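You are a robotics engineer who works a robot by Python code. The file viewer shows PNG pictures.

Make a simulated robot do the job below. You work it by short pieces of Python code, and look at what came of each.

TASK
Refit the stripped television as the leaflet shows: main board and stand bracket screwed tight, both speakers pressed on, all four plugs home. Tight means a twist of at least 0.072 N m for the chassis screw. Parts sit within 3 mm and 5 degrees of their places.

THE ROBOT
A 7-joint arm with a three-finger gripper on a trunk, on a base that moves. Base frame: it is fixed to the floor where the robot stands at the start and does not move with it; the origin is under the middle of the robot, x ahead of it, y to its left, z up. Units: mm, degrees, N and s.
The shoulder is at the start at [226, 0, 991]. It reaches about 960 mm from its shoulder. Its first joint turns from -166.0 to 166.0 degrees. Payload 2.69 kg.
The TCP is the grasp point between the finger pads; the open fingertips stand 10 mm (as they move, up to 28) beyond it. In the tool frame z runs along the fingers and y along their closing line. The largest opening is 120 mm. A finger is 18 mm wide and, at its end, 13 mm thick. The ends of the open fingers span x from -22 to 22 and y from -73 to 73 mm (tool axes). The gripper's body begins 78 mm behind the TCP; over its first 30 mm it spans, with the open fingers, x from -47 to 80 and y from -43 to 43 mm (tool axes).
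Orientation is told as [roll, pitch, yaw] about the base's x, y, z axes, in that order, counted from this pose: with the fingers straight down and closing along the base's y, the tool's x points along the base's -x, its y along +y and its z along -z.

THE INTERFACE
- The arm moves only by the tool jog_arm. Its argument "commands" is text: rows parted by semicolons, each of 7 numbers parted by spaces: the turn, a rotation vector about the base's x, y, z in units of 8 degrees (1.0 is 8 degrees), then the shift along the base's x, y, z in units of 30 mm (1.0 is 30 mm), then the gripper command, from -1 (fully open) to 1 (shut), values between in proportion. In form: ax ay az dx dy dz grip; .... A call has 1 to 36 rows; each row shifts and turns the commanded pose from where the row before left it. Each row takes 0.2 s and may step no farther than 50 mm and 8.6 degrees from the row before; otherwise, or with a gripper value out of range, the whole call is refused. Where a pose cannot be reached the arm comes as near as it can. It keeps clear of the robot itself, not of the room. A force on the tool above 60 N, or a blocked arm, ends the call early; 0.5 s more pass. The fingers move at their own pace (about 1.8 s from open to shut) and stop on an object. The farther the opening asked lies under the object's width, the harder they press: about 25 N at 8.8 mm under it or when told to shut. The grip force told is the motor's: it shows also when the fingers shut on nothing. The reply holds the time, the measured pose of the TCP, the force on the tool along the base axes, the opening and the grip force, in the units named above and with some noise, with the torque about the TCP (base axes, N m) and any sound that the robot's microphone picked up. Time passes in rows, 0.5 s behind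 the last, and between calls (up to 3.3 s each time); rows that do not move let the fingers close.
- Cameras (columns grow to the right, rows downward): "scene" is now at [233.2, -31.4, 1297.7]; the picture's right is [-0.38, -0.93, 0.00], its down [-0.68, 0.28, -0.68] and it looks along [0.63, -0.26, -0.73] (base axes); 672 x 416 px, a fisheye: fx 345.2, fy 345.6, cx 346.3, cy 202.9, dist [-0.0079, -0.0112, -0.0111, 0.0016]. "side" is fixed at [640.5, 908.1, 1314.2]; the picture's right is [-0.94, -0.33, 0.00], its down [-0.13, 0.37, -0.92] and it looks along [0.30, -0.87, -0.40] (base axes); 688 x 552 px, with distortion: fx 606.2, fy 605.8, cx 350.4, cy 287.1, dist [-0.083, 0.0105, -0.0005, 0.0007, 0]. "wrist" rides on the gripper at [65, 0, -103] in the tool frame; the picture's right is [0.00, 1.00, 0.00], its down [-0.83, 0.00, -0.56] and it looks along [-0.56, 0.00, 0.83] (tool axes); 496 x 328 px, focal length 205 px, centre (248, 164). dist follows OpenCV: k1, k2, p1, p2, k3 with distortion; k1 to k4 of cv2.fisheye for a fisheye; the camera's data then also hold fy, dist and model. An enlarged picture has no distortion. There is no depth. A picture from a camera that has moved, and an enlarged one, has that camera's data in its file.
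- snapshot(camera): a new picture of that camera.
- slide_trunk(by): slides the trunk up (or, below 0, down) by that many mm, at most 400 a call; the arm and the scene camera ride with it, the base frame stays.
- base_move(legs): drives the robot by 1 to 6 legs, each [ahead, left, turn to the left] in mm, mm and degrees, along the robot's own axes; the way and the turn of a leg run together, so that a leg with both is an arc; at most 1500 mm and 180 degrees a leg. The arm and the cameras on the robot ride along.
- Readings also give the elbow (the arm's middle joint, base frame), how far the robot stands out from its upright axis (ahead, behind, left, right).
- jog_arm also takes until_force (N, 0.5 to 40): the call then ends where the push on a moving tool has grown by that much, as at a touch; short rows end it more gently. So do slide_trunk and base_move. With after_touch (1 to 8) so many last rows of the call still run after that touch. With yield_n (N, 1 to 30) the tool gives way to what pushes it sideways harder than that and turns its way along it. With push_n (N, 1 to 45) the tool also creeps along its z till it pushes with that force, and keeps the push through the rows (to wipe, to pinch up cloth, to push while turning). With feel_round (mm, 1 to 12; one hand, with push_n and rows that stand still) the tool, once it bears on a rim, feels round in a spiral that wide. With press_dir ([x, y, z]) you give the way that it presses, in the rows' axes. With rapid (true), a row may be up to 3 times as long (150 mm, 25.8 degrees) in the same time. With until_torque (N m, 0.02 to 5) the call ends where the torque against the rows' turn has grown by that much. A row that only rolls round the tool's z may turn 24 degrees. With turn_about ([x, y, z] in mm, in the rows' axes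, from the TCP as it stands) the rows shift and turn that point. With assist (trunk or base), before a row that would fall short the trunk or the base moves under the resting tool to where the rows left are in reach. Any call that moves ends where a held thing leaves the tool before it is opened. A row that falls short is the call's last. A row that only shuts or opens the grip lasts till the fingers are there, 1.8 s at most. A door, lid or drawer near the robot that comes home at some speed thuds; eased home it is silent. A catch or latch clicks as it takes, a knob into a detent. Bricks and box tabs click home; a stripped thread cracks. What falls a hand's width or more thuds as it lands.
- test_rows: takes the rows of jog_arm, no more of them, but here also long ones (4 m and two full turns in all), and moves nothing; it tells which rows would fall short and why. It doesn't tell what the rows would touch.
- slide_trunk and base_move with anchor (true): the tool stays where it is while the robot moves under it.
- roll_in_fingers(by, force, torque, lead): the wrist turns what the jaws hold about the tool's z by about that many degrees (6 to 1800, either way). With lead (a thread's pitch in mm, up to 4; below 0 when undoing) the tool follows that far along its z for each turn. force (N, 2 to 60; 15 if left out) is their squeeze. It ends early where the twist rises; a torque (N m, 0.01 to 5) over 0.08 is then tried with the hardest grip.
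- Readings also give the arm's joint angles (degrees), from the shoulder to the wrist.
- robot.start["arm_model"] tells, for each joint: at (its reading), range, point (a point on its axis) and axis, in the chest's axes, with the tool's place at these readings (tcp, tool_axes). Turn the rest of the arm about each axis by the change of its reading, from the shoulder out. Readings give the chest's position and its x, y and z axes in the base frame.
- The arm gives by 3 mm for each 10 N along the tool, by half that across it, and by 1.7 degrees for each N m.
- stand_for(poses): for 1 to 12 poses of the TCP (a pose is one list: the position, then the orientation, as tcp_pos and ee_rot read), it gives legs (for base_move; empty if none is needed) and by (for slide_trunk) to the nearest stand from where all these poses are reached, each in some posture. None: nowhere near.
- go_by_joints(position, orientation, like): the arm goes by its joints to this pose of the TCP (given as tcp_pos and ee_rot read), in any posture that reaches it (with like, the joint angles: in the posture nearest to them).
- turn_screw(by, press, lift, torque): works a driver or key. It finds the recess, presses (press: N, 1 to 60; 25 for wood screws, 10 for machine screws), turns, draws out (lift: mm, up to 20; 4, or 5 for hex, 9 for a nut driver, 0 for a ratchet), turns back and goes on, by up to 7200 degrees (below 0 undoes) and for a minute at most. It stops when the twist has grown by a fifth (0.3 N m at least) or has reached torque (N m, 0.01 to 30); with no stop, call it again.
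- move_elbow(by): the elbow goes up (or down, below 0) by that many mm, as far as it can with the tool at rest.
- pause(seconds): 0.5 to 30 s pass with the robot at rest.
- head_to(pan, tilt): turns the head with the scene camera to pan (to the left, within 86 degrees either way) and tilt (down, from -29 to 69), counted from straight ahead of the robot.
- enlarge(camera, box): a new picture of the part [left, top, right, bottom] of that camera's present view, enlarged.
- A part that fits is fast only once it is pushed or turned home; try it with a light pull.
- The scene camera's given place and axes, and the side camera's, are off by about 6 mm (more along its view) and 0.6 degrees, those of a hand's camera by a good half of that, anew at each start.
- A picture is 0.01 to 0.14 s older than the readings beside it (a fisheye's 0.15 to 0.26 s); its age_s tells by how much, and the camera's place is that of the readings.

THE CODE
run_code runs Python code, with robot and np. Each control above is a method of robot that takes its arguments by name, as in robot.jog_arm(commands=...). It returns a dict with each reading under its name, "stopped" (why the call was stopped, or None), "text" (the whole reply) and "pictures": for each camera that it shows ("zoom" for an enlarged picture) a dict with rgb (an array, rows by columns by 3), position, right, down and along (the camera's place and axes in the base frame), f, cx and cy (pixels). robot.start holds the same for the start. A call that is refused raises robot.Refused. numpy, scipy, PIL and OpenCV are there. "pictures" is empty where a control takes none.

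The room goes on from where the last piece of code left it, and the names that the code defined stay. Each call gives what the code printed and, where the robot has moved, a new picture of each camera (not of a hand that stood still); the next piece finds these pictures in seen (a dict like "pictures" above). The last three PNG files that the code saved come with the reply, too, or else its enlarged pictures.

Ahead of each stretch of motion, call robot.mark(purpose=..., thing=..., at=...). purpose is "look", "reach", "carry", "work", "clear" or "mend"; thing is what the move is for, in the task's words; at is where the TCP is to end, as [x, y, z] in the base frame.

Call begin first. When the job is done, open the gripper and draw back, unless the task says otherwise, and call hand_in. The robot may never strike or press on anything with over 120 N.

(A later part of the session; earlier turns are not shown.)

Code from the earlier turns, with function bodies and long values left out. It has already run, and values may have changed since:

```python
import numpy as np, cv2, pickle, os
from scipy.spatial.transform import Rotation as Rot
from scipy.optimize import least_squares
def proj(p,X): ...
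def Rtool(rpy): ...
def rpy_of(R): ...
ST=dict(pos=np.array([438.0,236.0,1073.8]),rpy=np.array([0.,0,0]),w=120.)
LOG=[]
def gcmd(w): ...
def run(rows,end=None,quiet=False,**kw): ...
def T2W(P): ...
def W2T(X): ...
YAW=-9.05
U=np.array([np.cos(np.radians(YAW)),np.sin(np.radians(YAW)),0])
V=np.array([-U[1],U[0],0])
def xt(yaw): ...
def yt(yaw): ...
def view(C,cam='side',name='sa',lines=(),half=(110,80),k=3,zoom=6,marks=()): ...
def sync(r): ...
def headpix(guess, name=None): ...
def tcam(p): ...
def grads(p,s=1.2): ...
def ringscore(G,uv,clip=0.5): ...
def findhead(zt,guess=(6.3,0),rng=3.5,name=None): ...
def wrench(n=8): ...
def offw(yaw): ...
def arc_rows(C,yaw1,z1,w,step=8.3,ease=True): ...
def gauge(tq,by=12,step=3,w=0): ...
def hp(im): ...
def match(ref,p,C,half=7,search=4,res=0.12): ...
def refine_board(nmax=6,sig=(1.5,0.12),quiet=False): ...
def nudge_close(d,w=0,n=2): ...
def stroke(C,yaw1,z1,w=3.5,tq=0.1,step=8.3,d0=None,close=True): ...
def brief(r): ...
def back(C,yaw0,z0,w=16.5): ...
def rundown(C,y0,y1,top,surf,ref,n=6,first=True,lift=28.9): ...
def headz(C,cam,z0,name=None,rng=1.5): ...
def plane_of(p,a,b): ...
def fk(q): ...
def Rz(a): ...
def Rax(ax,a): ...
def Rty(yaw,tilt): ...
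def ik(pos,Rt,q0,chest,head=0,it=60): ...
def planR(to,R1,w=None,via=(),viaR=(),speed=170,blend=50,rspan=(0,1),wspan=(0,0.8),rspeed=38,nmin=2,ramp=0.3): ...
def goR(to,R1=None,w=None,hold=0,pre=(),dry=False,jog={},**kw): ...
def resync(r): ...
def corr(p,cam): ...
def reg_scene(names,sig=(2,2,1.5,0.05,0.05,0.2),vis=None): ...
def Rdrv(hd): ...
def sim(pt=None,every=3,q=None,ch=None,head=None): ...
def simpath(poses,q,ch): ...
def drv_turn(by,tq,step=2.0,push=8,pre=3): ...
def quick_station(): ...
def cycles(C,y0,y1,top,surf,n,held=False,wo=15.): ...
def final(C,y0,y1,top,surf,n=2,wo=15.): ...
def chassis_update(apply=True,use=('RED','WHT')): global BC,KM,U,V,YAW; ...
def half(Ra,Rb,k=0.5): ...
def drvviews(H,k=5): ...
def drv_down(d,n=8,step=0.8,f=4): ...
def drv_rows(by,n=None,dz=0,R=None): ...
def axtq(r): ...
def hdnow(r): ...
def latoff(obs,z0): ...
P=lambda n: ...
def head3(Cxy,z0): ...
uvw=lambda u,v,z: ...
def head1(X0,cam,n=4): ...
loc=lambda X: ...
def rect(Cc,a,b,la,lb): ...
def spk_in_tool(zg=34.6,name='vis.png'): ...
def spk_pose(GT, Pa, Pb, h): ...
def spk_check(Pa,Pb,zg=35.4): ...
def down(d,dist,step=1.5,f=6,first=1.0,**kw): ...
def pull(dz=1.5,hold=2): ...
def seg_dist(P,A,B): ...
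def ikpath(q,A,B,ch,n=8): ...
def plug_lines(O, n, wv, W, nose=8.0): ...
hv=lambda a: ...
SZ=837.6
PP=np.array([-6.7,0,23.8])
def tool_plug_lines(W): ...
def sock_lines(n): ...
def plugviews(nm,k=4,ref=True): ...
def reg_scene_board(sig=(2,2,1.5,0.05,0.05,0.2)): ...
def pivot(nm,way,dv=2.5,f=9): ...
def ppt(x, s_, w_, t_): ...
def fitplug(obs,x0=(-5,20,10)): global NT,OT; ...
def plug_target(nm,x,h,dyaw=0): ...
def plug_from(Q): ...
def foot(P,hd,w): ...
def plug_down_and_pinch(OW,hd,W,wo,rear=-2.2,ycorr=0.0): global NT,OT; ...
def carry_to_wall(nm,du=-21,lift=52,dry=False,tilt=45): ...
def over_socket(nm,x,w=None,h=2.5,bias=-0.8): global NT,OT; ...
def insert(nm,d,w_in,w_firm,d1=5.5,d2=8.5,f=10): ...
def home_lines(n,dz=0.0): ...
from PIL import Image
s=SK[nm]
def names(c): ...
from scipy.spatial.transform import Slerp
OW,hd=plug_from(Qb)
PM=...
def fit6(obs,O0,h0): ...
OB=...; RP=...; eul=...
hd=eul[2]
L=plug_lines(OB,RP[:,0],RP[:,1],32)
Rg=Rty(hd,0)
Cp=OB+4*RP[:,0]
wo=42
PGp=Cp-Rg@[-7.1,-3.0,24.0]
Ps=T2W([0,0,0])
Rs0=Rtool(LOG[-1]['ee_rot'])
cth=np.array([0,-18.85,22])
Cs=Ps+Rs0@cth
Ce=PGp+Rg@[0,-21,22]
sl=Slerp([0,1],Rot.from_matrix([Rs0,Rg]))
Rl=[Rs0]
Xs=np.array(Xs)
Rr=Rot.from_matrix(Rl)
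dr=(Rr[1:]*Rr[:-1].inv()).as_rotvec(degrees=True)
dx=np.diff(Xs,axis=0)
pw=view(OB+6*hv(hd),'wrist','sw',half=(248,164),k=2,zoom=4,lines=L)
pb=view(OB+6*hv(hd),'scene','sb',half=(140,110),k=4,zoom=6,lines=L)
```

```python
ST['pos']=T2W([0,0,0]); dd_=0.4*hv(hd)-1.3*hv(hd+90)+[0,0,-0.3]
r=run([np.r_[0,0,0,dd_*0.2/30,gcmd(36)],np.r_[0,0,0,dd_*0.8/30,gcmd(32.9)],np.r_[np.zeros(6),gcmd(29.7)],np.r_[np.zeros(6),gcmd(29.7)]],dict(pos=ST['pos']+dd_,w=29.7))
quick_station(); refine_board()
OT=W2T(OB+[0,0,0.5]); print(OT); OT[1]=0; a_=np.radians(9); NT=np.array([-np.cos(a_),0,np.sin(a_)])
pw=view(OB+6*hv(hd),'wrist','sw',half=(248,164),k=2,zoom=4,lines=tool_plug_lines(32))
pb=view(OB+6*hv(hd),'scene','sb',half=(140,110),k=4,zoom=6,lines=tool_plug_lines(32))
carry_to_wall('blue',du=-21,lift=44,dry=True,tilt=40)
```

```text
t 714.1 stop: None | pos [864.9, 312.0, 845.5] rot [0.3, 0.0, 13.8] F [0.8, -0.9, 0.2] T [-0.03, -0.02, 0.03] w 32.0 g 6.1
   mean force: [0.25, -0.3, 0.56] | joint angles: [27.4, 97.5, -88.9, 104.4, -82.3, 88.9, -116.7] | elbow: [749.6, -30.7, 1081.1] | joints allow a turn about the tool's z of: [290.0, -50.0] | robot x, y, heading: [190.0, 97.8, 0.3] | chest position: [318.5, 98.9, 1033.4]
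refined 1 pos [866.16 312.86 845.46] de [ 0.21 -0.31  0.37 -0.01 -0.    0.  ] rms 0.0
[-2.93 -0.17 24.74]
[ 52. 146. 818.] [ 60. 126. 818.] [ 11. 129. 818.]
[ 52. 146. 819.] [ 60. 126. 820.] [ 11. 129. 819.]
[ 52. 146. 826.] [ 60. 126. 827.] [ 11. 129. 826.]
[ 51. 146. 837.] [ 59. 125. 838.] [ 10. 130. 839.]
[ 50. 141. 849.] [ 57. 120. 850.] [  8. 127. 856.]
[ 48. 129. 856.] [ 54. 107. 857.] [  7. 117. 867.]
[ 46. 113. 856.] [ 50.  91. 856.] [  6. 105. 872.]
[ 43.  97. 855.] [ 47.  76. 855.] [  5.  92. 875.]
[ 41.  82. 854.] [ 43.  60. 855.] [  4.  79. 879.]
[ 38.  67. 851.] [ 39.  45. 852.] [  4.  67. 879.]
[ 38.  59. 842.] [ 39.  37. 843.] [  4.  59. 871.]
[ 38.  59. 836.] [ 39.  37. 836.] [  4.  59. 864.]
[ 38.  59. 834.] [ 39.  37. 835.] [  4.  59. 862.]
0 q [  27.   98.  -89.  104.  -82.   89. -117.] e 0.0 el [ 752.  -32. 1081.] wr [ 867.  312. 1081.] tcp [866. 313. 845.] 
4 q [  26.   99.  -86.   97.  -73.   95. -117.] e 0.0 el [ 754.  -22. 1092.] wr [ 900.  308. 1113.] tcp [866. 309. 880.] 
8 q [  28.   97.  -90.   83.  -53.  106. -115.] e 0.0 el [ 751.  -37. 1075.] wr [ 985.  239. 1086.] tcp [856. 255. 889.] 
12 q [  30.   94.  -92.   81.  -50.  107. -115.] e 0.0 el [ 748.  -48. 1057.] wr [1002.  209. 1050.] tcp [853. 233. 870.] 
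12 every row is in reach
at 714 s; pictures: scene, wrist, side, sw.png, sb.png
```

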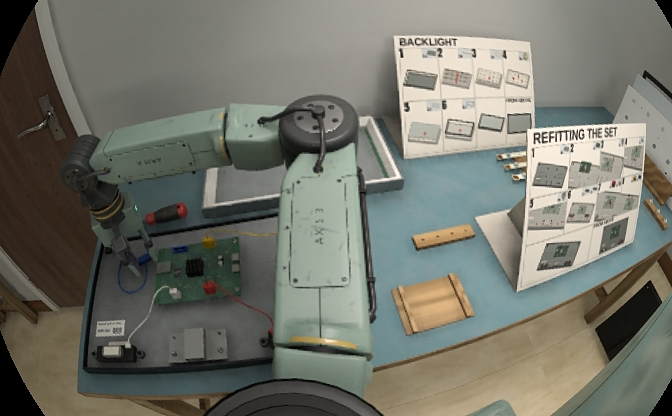

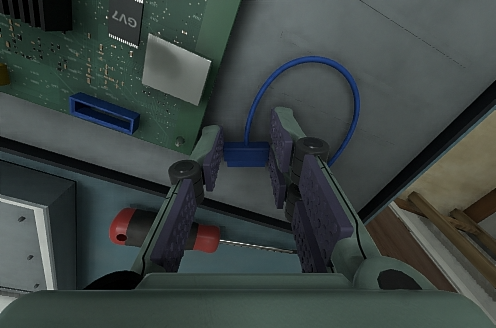

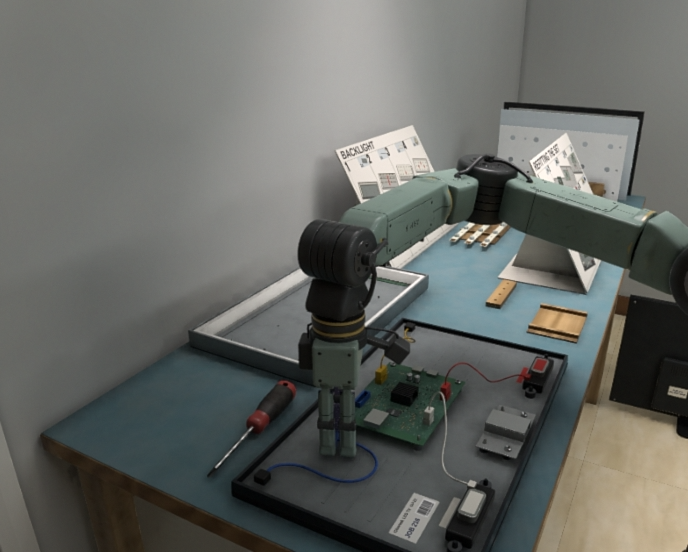

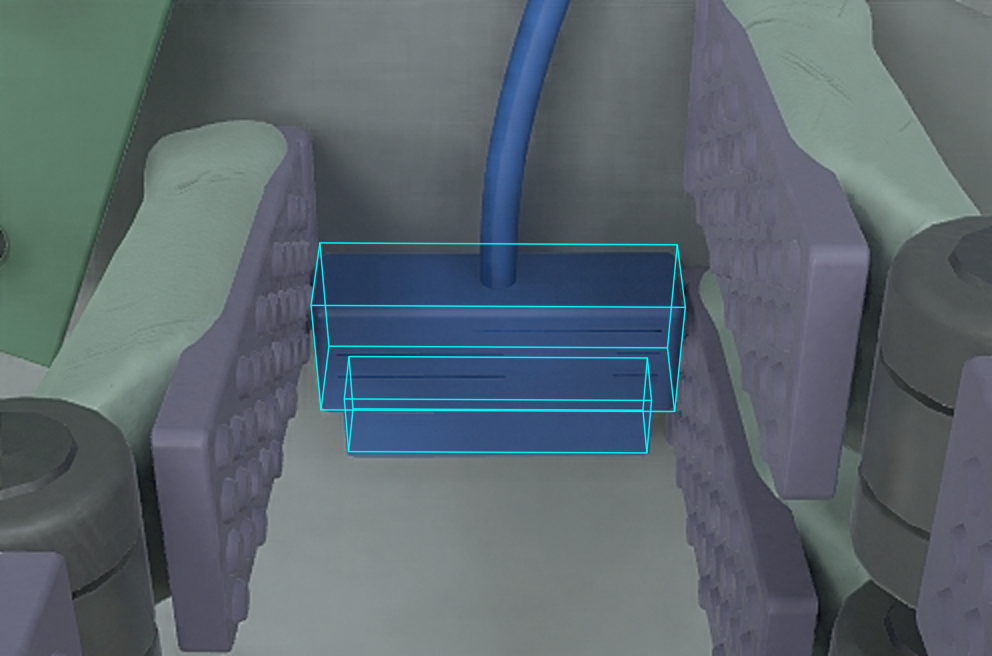

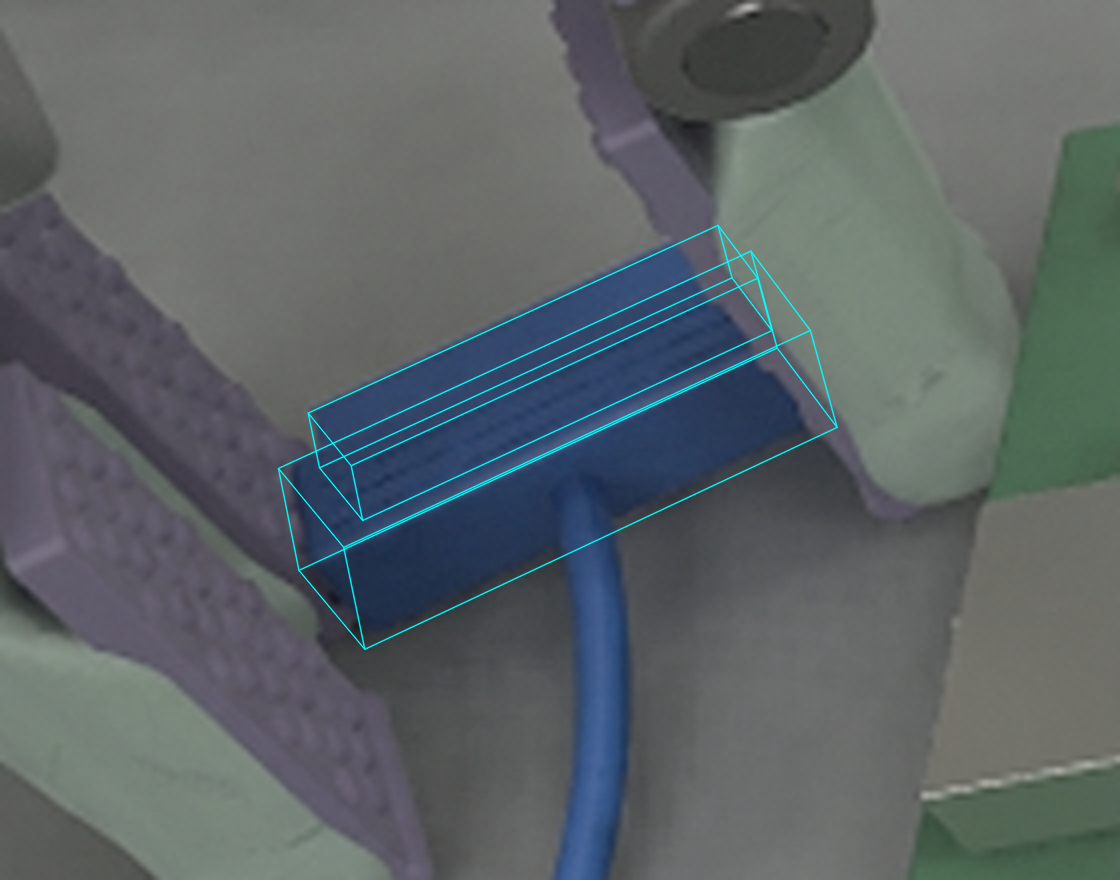

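```python
OT=np.array([-3.4,0,24.4])
Rw=Rty(YAW,39); PT1=uvw(s['u']-21,s['v']+2.5,847.8)-Rw@PP
ST['pos']=T2W([0,0,0]); ST['rpy']=np.array(LOG[-1]['ee_rot'],float)
robot.mark(purpose='mend',thing='blue plug',at=PT1.tolist())
r=goR(PT1,Rw,None,hold=1,via=[ST['pos']+[0,0,44]+1.5*V,PT1+[0,0,20]],blend=25,rspan=(0.12,0.85),speed=120)
pw,pa,pb=plugviews('blue')
```

```text
t 716.8 stop: None | pos [852.1, 232.5, 870.3] rot [-0.3, 38.8, -9.2] F [-0.2, -0.4, 0.1] T [-0.02, 0.01, 0.03] w 32.0 g 5.5
   joint angles: [29.8, 96.8, -95.0, 81.3, -48.3, 105.4, -116.4] | elbow: [745.4, -48.2, 1075.5] | joints allow a turn about the tool's z of: [310.0, -60.0] | robot x, y, heading: [190.0, 97.8, 0.3] | chest position: [318.4, 98.9, 1033.3]
refined 4 pos [854.45 231.82 869.64] de [ 1.04 -0.36 -0.54 -0.    0.01  0.02] rms 0.03
P [-18.49   1.36 846.91] tip [-8.02  1.36 -3.93]
at 717 s; pictures: scene, wrist, side, sw.png, sa.png, sb.png
```

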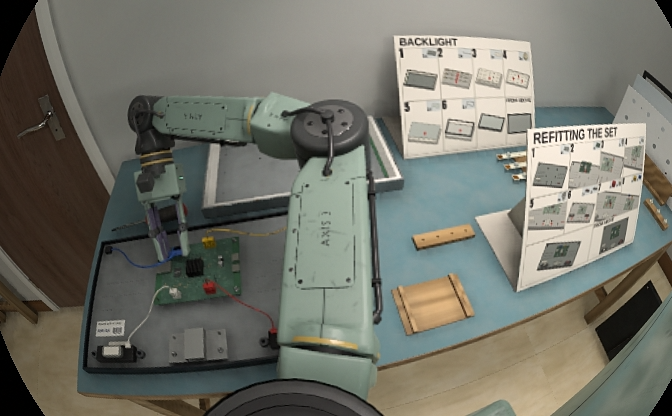

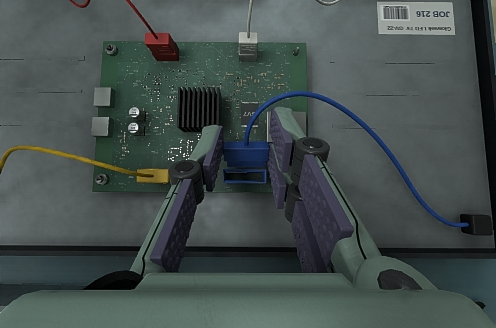

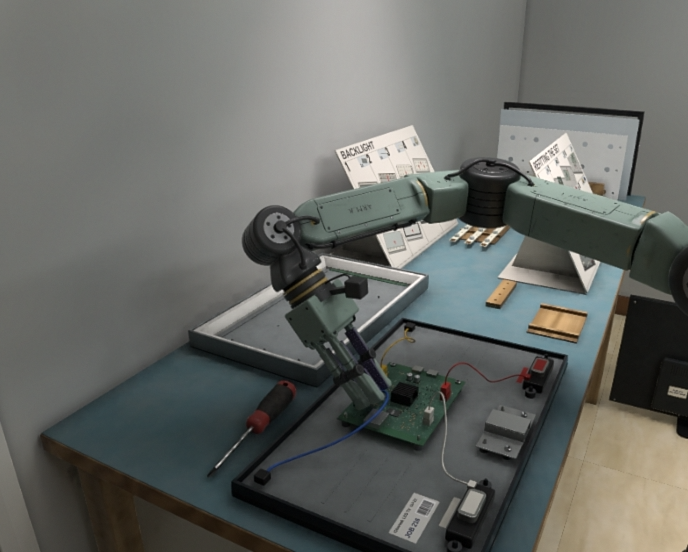

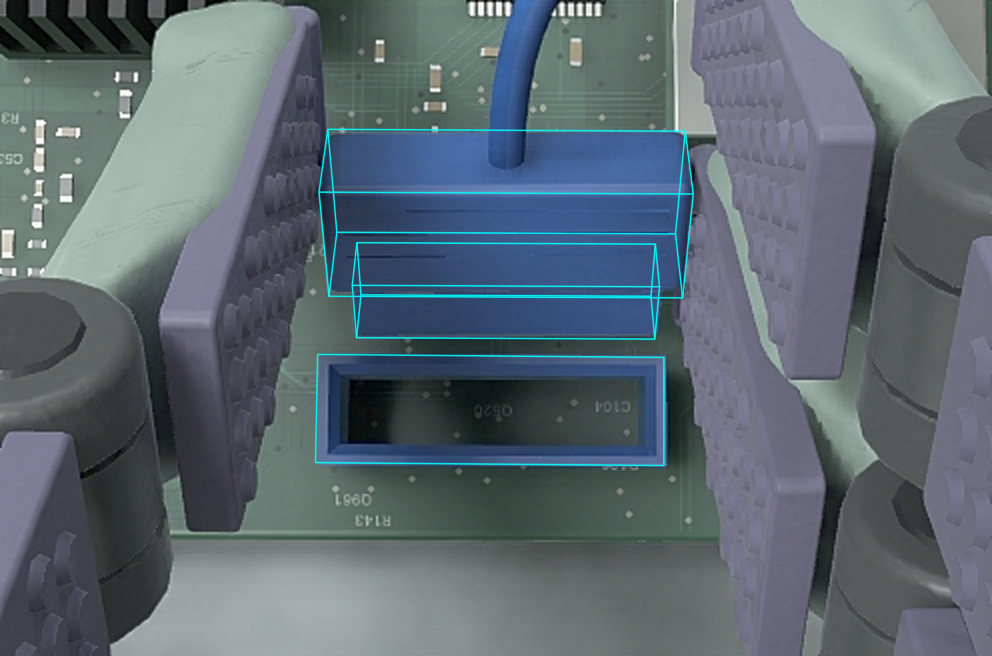

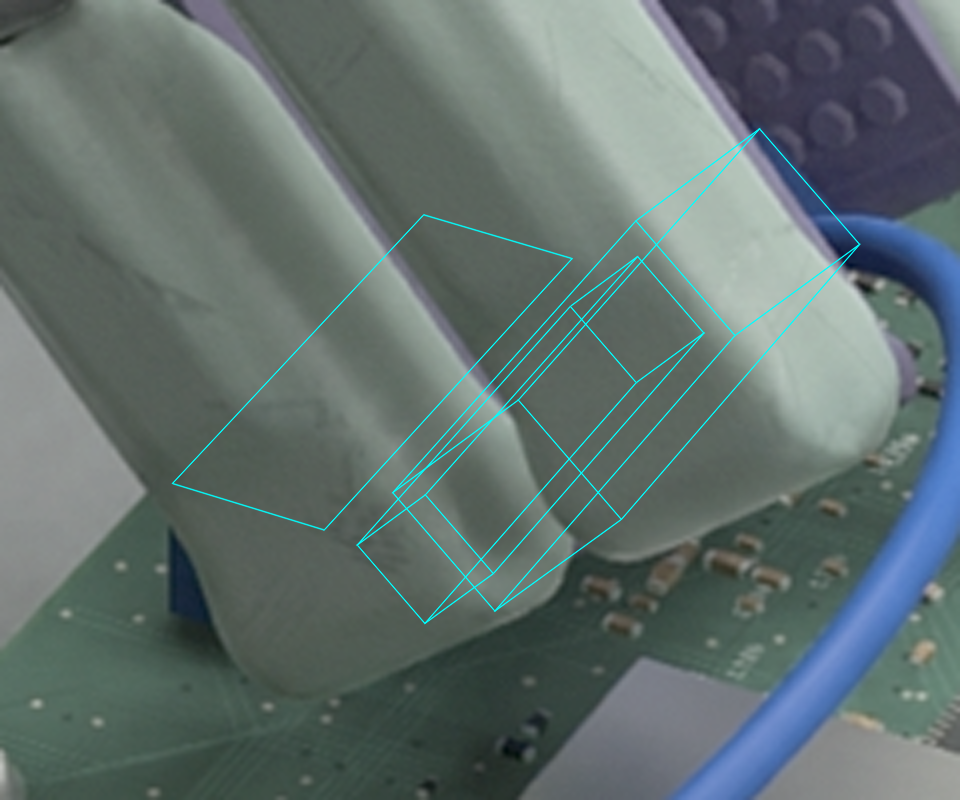

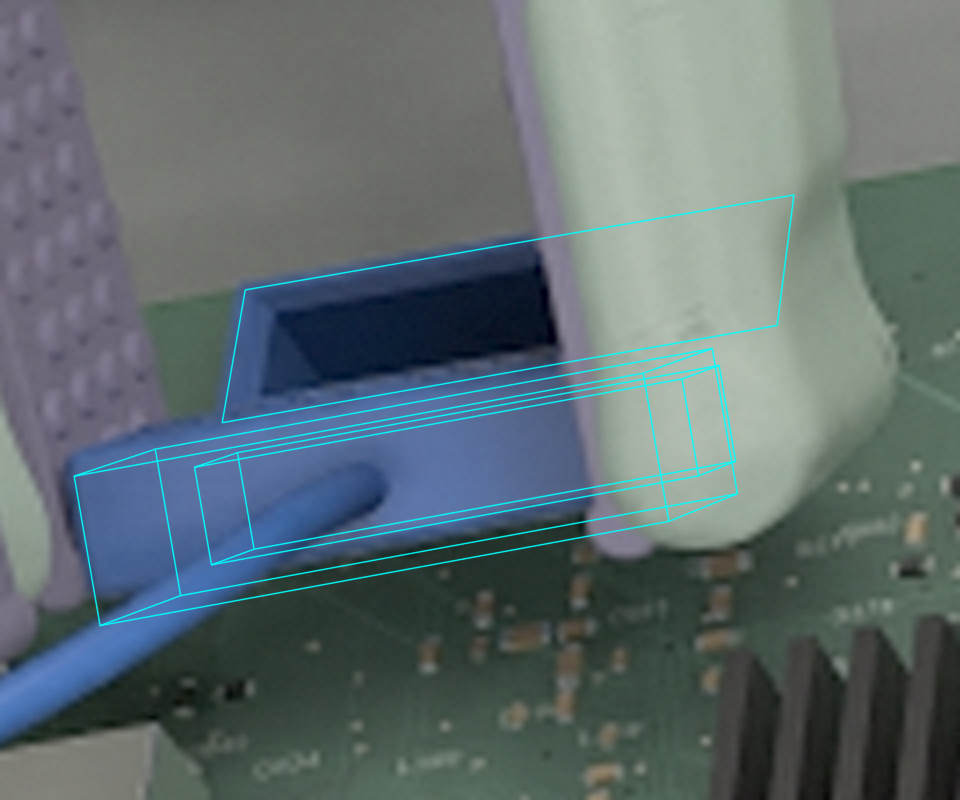

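```python
ST['rpy']=np.array(LOG[-1]['ee_rot'],float)
WAYB=[(-16.0,845.2,39),(-13.2,845.8,39),(-11.2,846.5,37),(-10.0,847,32),(-9.3,847.3,25),(-8.9,847.3,18),(-8.6,847.3,11),(-8.4,847.3,4)]
r=pivot('blue',WAYB)
pw,pa,pb=plugviews('blue')
M=T2W([-5,0,28])
pa=view(M+10*V,'side','sa',half=(70,60),k=7,zoom=6)
pw=view(M,'wrist','sw',half=(190,90),k=3,zoom=6)
im=np.array(Image.open('sa.png').convert('RGB')).astype(float); Image.fromarray(np.clip(im*2,0,255).astype('uint8')).save('sa.png')
```

```text
t 718.8 stop: None | pos [845.6, 233.9, 872.0] rot [0.0, 4.3, -8.9] F [-4.0, 0.2, 0.8] T [0.04, 0.13, 0.02] w 32.0 g 4.8
   joint angles: [39.6, 107.9, -91.5, 110.1, -69.3, 83.3, -102.5] | elbow: [703.8, -92.7, 1146.5] | joints allow a turn about the tool's z of: [280.0, -70.0] | robot x, y, heading: [190.0, 97.8, 0.3] | chest position: [318.2, 99.0, 1034.0]
refined 2 pos [847.5  234.65 871.94] de [ 1.12  0.05  0.62  0.   -0.   -0.3 ] rms 0.03
P [-11.15   3.23 847.71] tip [4.97 3.25 5.16]
at 719 s; pictures: scene, wrist, side, sb.png, sw.png, sa.png
```

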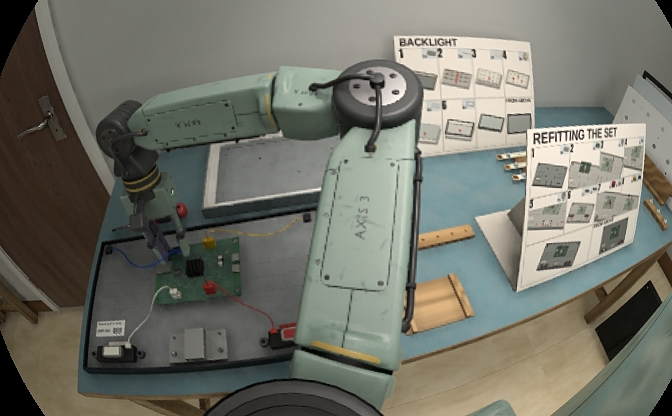

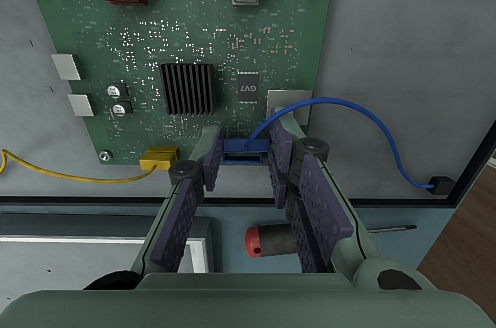

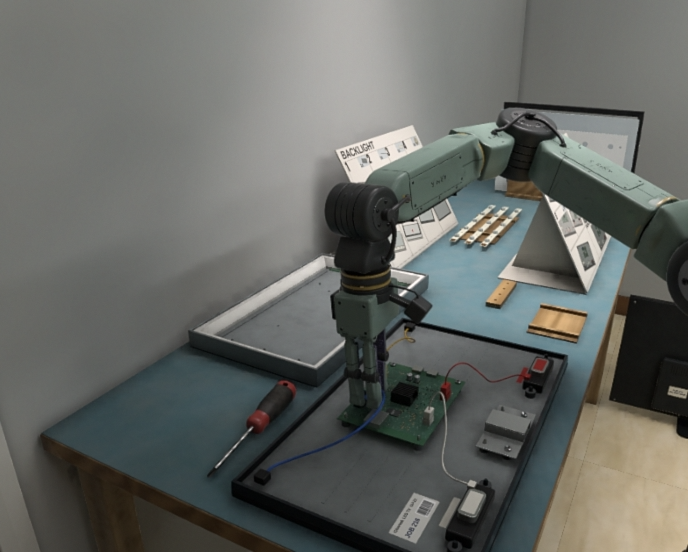

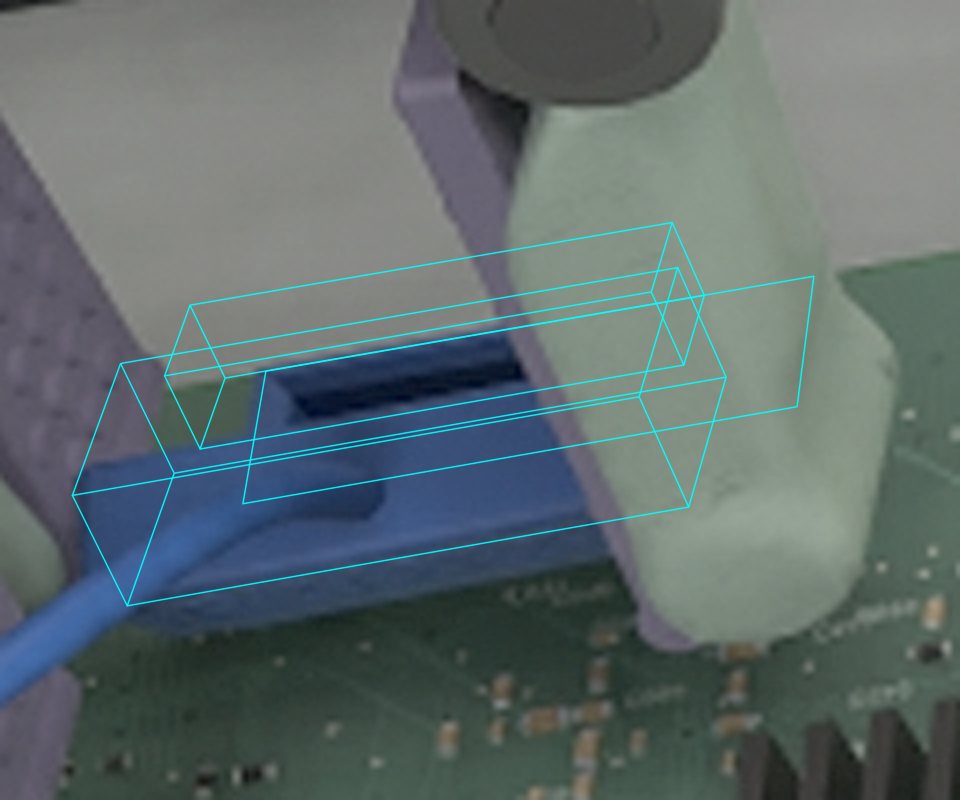

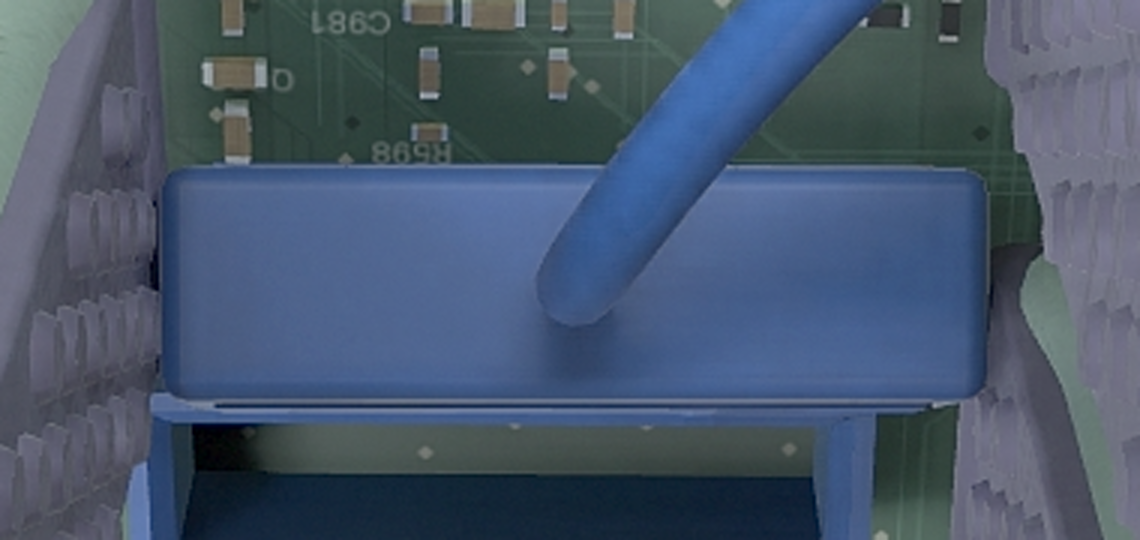

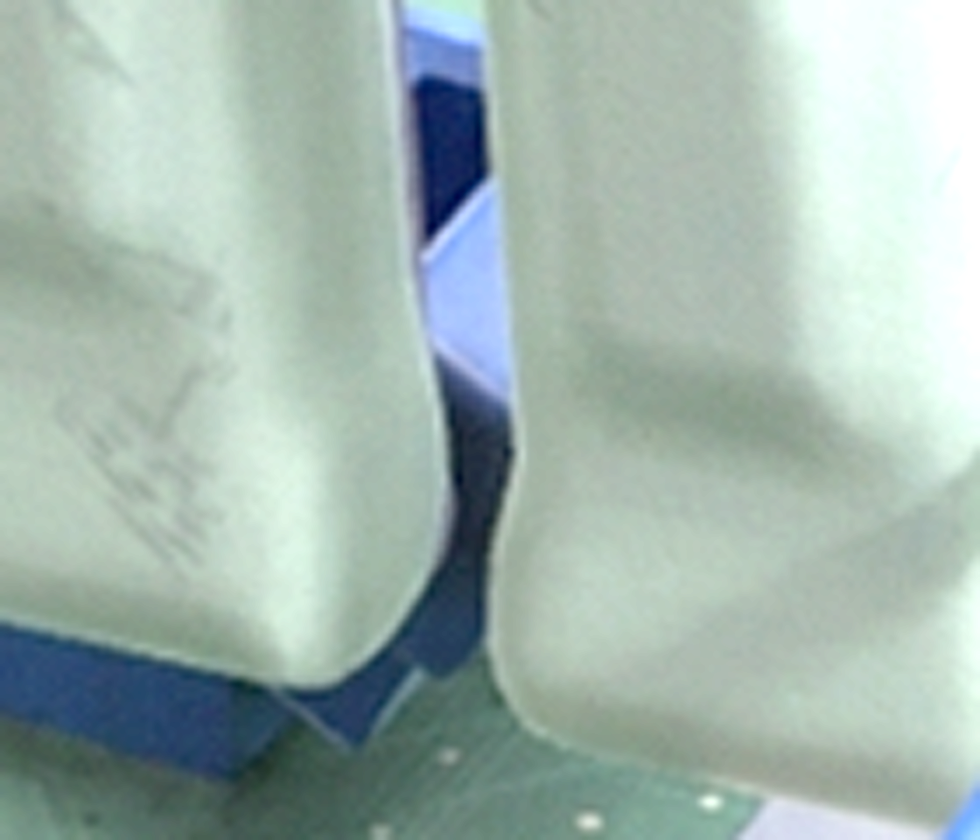

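```python
x=fitplug([(pw,(0.15,0,4.35),(None,170)),(pw,(0.1,0,-4.5),(None,400)),(pw,(11.6,0,-4.5),(None,404)),(pa,(11.8,15.8,4.3),(445,680)),(pa,(19.5,14,2.8),(355,750))])
print(loc(T2W(ppt(x,12,0,-4.5)))-[s['u'],s['v'],SZ], loc(T2W(ppt(x,19.5,0,-2.8)))-[s['u'],s['v'],SZ])
a_=np.radians(x[2]); print('fingertip plane depth at the far wall',(28-x[1])/np.cos(a_)+5*np.tan(a_))
pw,pa,pb=plugviews('blue',ref=False)
```

```text
fit [-1.9  21.23 29.67] res [-0.05  0.04 -0.26  0.09 -0.47 -0.31  0.33] body centre [-4.87  0.   26.44]
[-6.54  3.24  4.12] [-4.86  3.26 -3.39]
fingertip plane depth at the far wall 10.64035970061045
P [-11.15   3.23 847.71] tip [-7.17  3.26 -5.04]
at 719 s; pictures: sw.png, sa.png, sb.png
```

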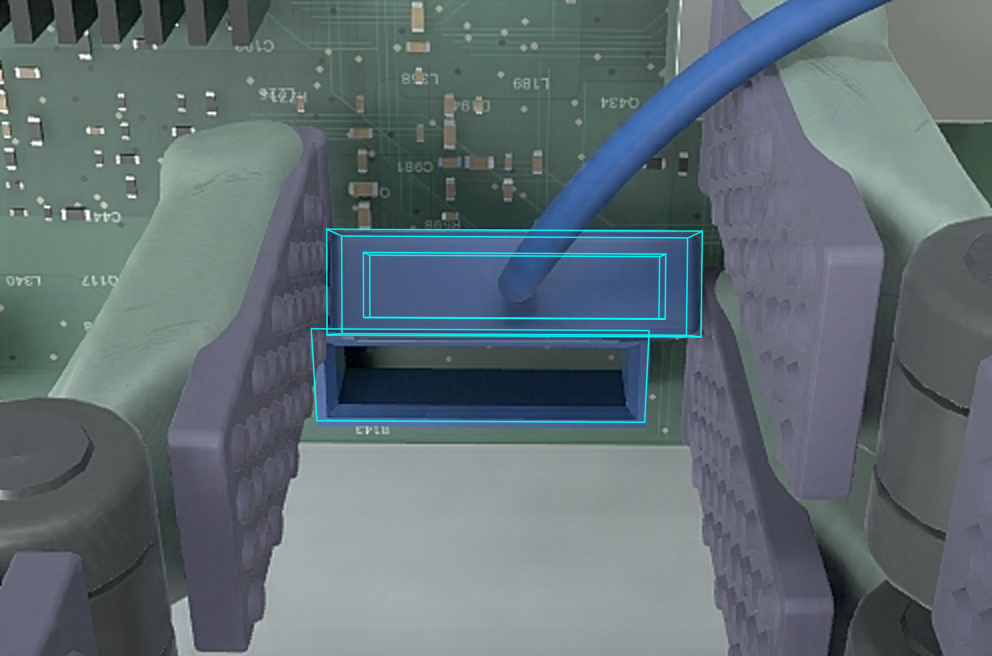

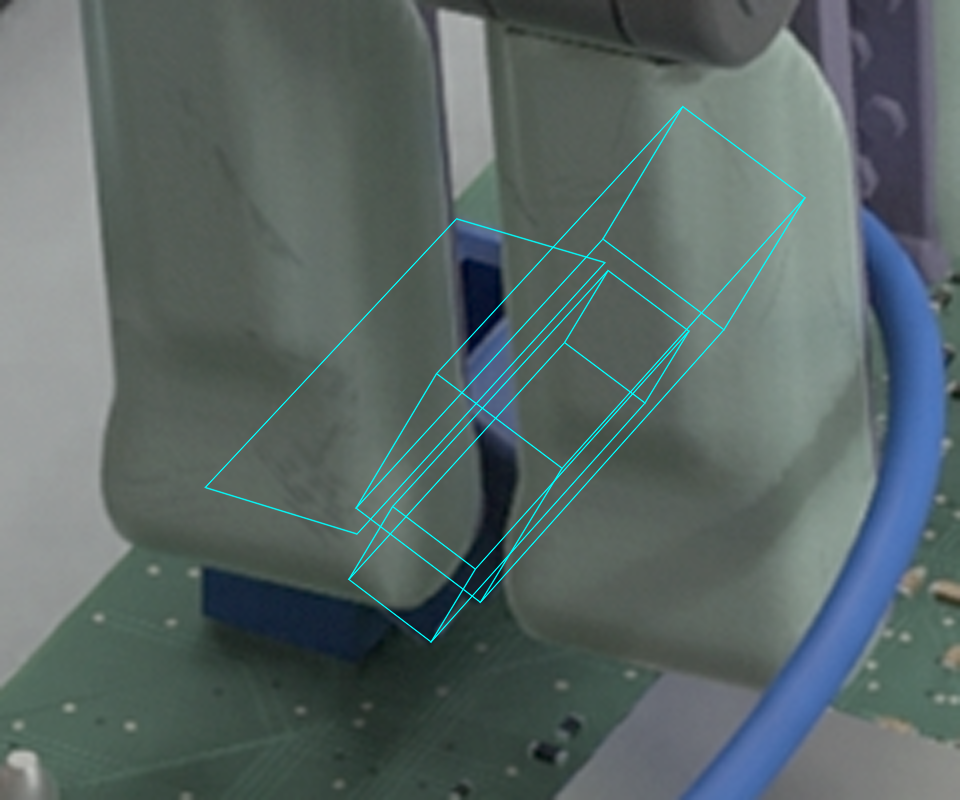

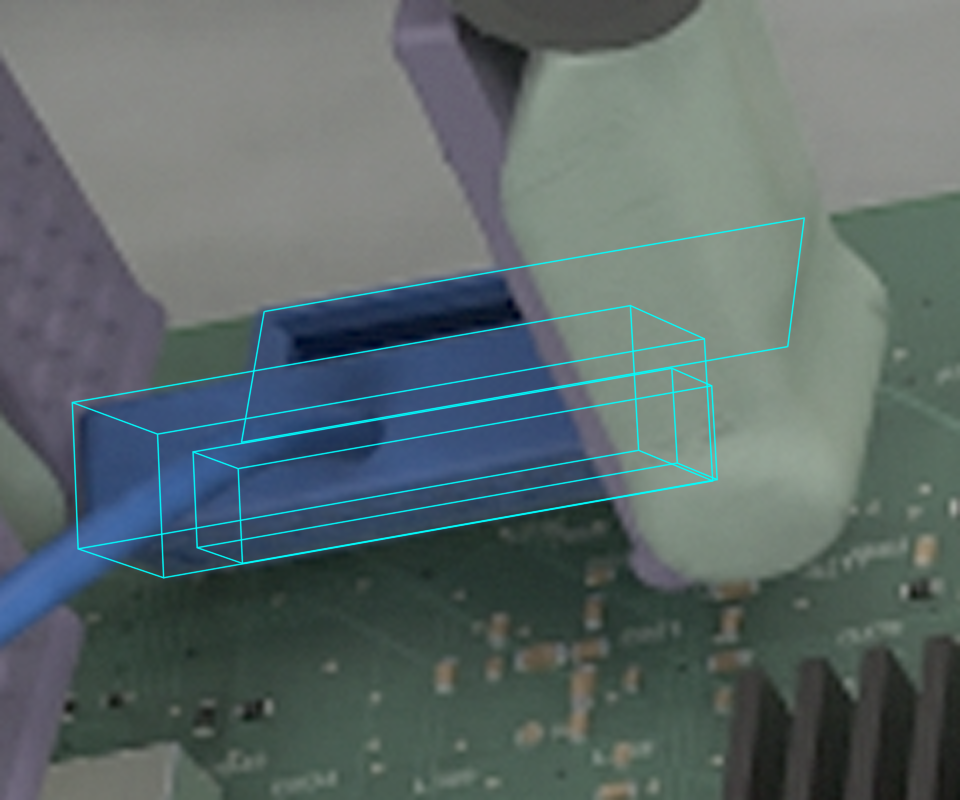

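```python
PT2,R2=plug_target('blue',x,2.5)
ST['pos']=T2W([0,0,0])+1.6*U; ST['rpy']=np.array(LOG[-1]['ee_rot'],float)
robot.mark(purpose='mend',thing='blue plug',at=PT2.tolist())
up_=SZ+5.5-T2W(ppt(x,19.5,0,0))[2]
r=goR(PT2,R2,None,hold=1,via=[ST['pos']-2.2*U+[0,0,1.5],ST['pos']+[0,0,up_]-2.2*U],blend=4,rspan=(0.4,1),speed=30)
pw,pa,pb=plugviews('blue')
```

```text
t 721.0 stop: None | pos [870.3, 227.5, 878.2] rot [0.0, 29.3, -9.3] F [0.0, 0.0, -0.5] T [-0.02, 0.0, 0.0] w 32.0 g 5.2
   joint angles: [31.8, 100.1, -93.6, 85.1, -53.5, 100.8, -116.0] | elbow: [735.9, -58.0, 1095.9] | joints allow a turn about the tool's z of: [300.0, -60.0] | robot x, y, heading: [190.0, 97.8, 0.3] | chest position: [318.5, 98.9, 1033.9]
refined 5 pos [871.12 227.95 878.5 ] de [ 0.44  0.47 -0.38  0.03 -0.    0.01] rms 0.03
P [  2.51   0.37 854.47] tip [-0.3   0.42  1.46]
at 721 s; pictures: scene, wrist, side, sw.png, sa.png, sb.png
```

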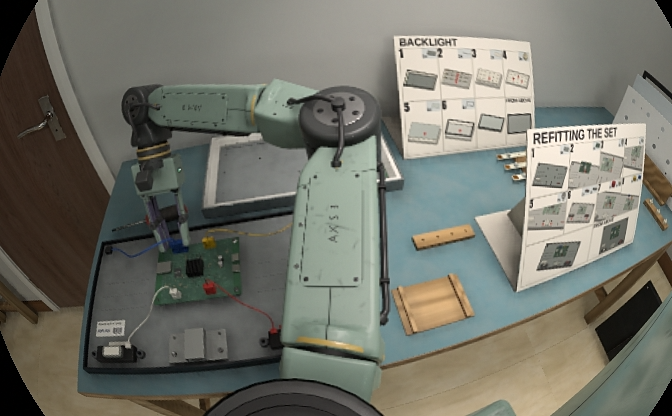

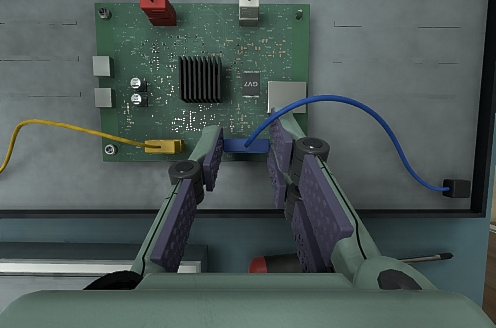

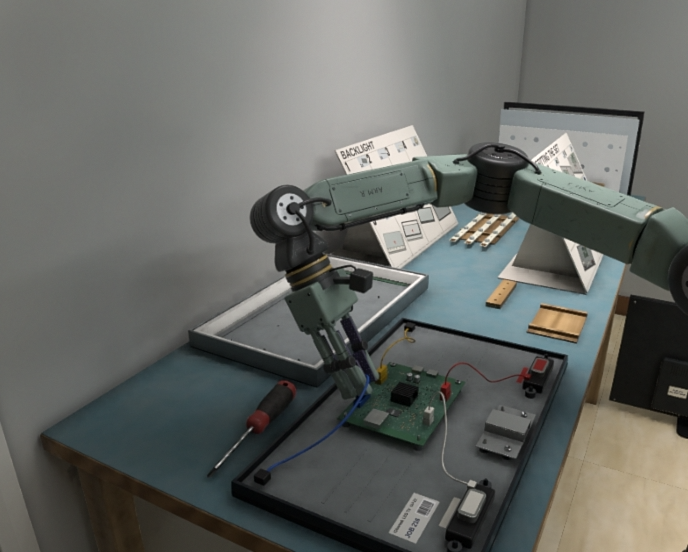

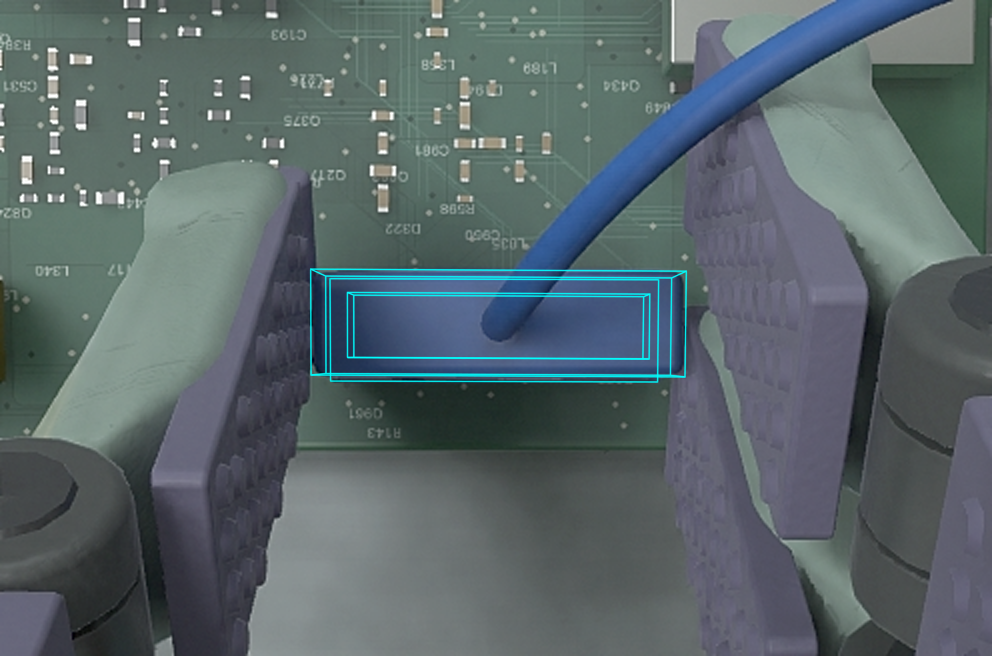

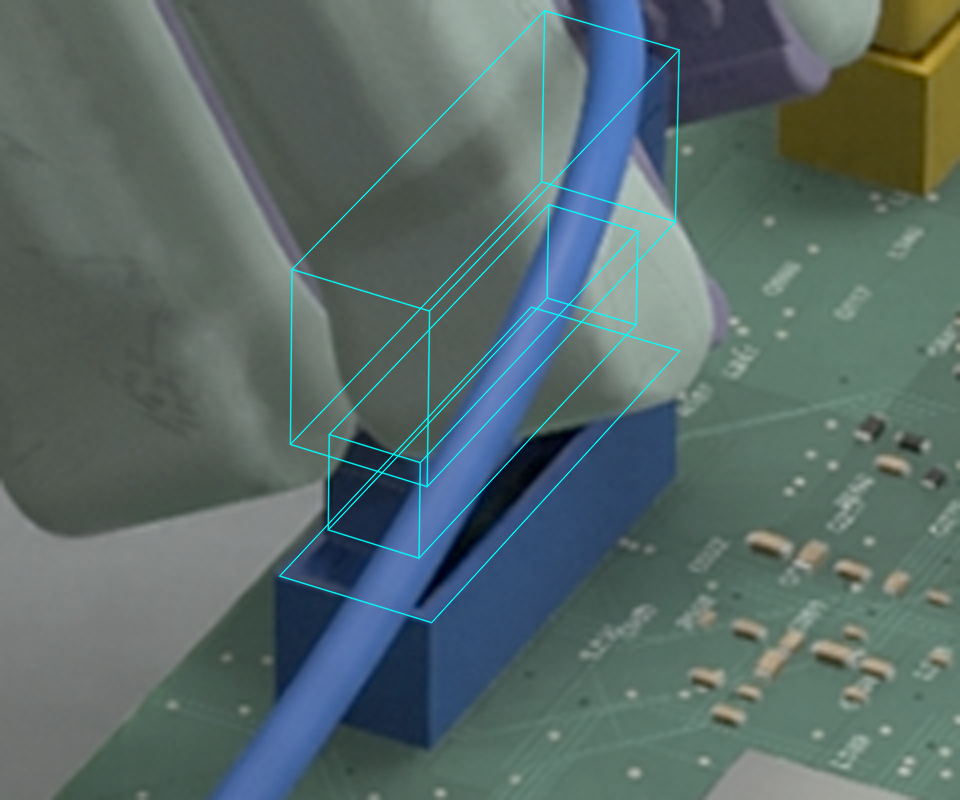

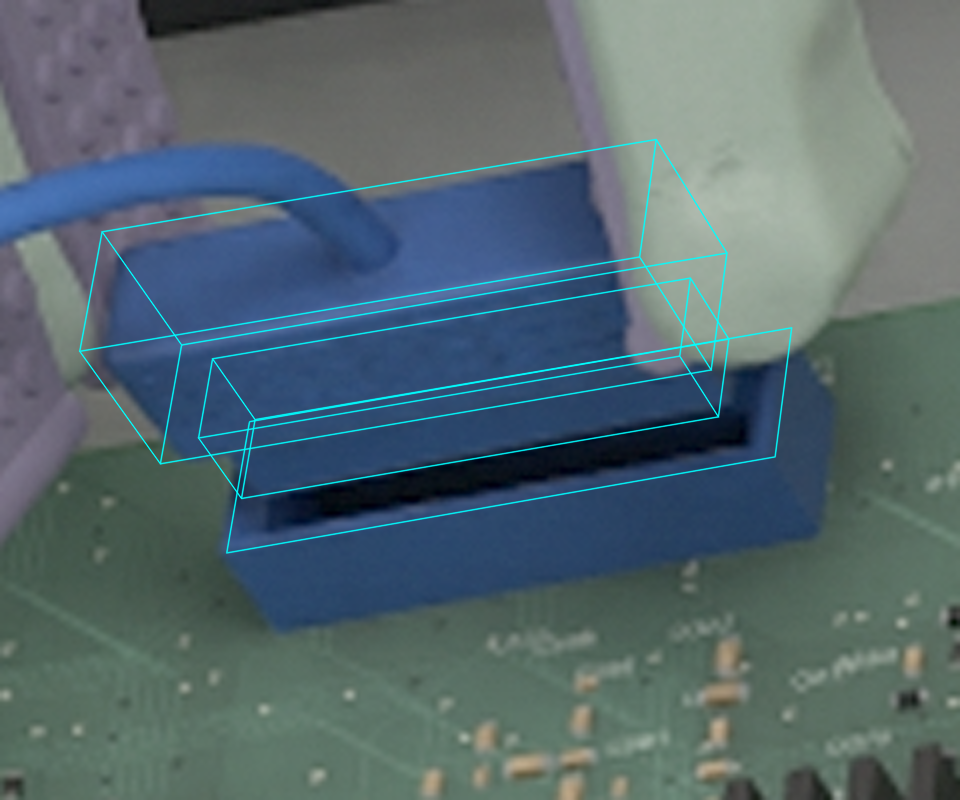

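```python
ST['pos']=np.array(LOG[-1]['tcp_pos'],float)
robot.mark(purpose='work',thing='blue plug',at=(ST['pos']-[0,0,10]).tolist())
dd_=0.3*U-0.3*V; g=gcmd(26.3)
rr_=[np.r_[0,0.3/8,0.15/8,np.r_[dd_[:2],-0.8]/30,gcmd(29.7)],np.r_[0,0,0,0,0,-1.4/30,gcmd(29.7)]]+[np.r_[0,0,0,0,0,-1.25/30,g]]*11
r=run(rr_,dict(pos=ST['pos']+sum(x_[3:6] for x_ in rr_)*30,w=26.3),until_force=18)
quick_station(); refine_board(); print(ST, 'tip',loc(T2W(OT+20*NT))-[s['u'],s['v'],SZ])
view(uvw(s['u'],s['v'],842),'scene','sb',half=(120,90),k=4,zoom=6,lines=home_lines('blue'))
view(uvw(s['u'],s['v']+10,850),'side','sa',half=(200,170),k=2,zoom=5);
```

```text
t 723.9 stop: None | pos [869.7, 229.5, 870.4] rot [-0.1, 29.7, -9.2] F [1.4, -1.1, 16.2] T [-0.02, 0.09, 0.0] w 32.0 g 14.3
   joint angles: [31.4, 99.1, -94.2, 84.6, -54.2, 100.7, -116.4] | elbow: [739.0, -53.5, 1085.1] | joints allow a turn about the tool's z of: [310.0, -60.0] | robot x, y, heading: [190.0, 97.8, 0.2] | chest position: [317.6, 99.2, 1032.6] | heard: snap
refined 4 pos [871.28 227.68 869.21] de [ 1.23 -0.8  -0.25  0.01  0.04  0.07] rms 0.06
{'pos': array([870.55, 227.16, 862.25]), 'rpy': array([ 0.  , 29.67, -9.09]), 'w': 26.3} tip [-0.38  0.04 -7.77]
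at 724 s; pictures: scene, wrist, side, sb.png, sa.png
```

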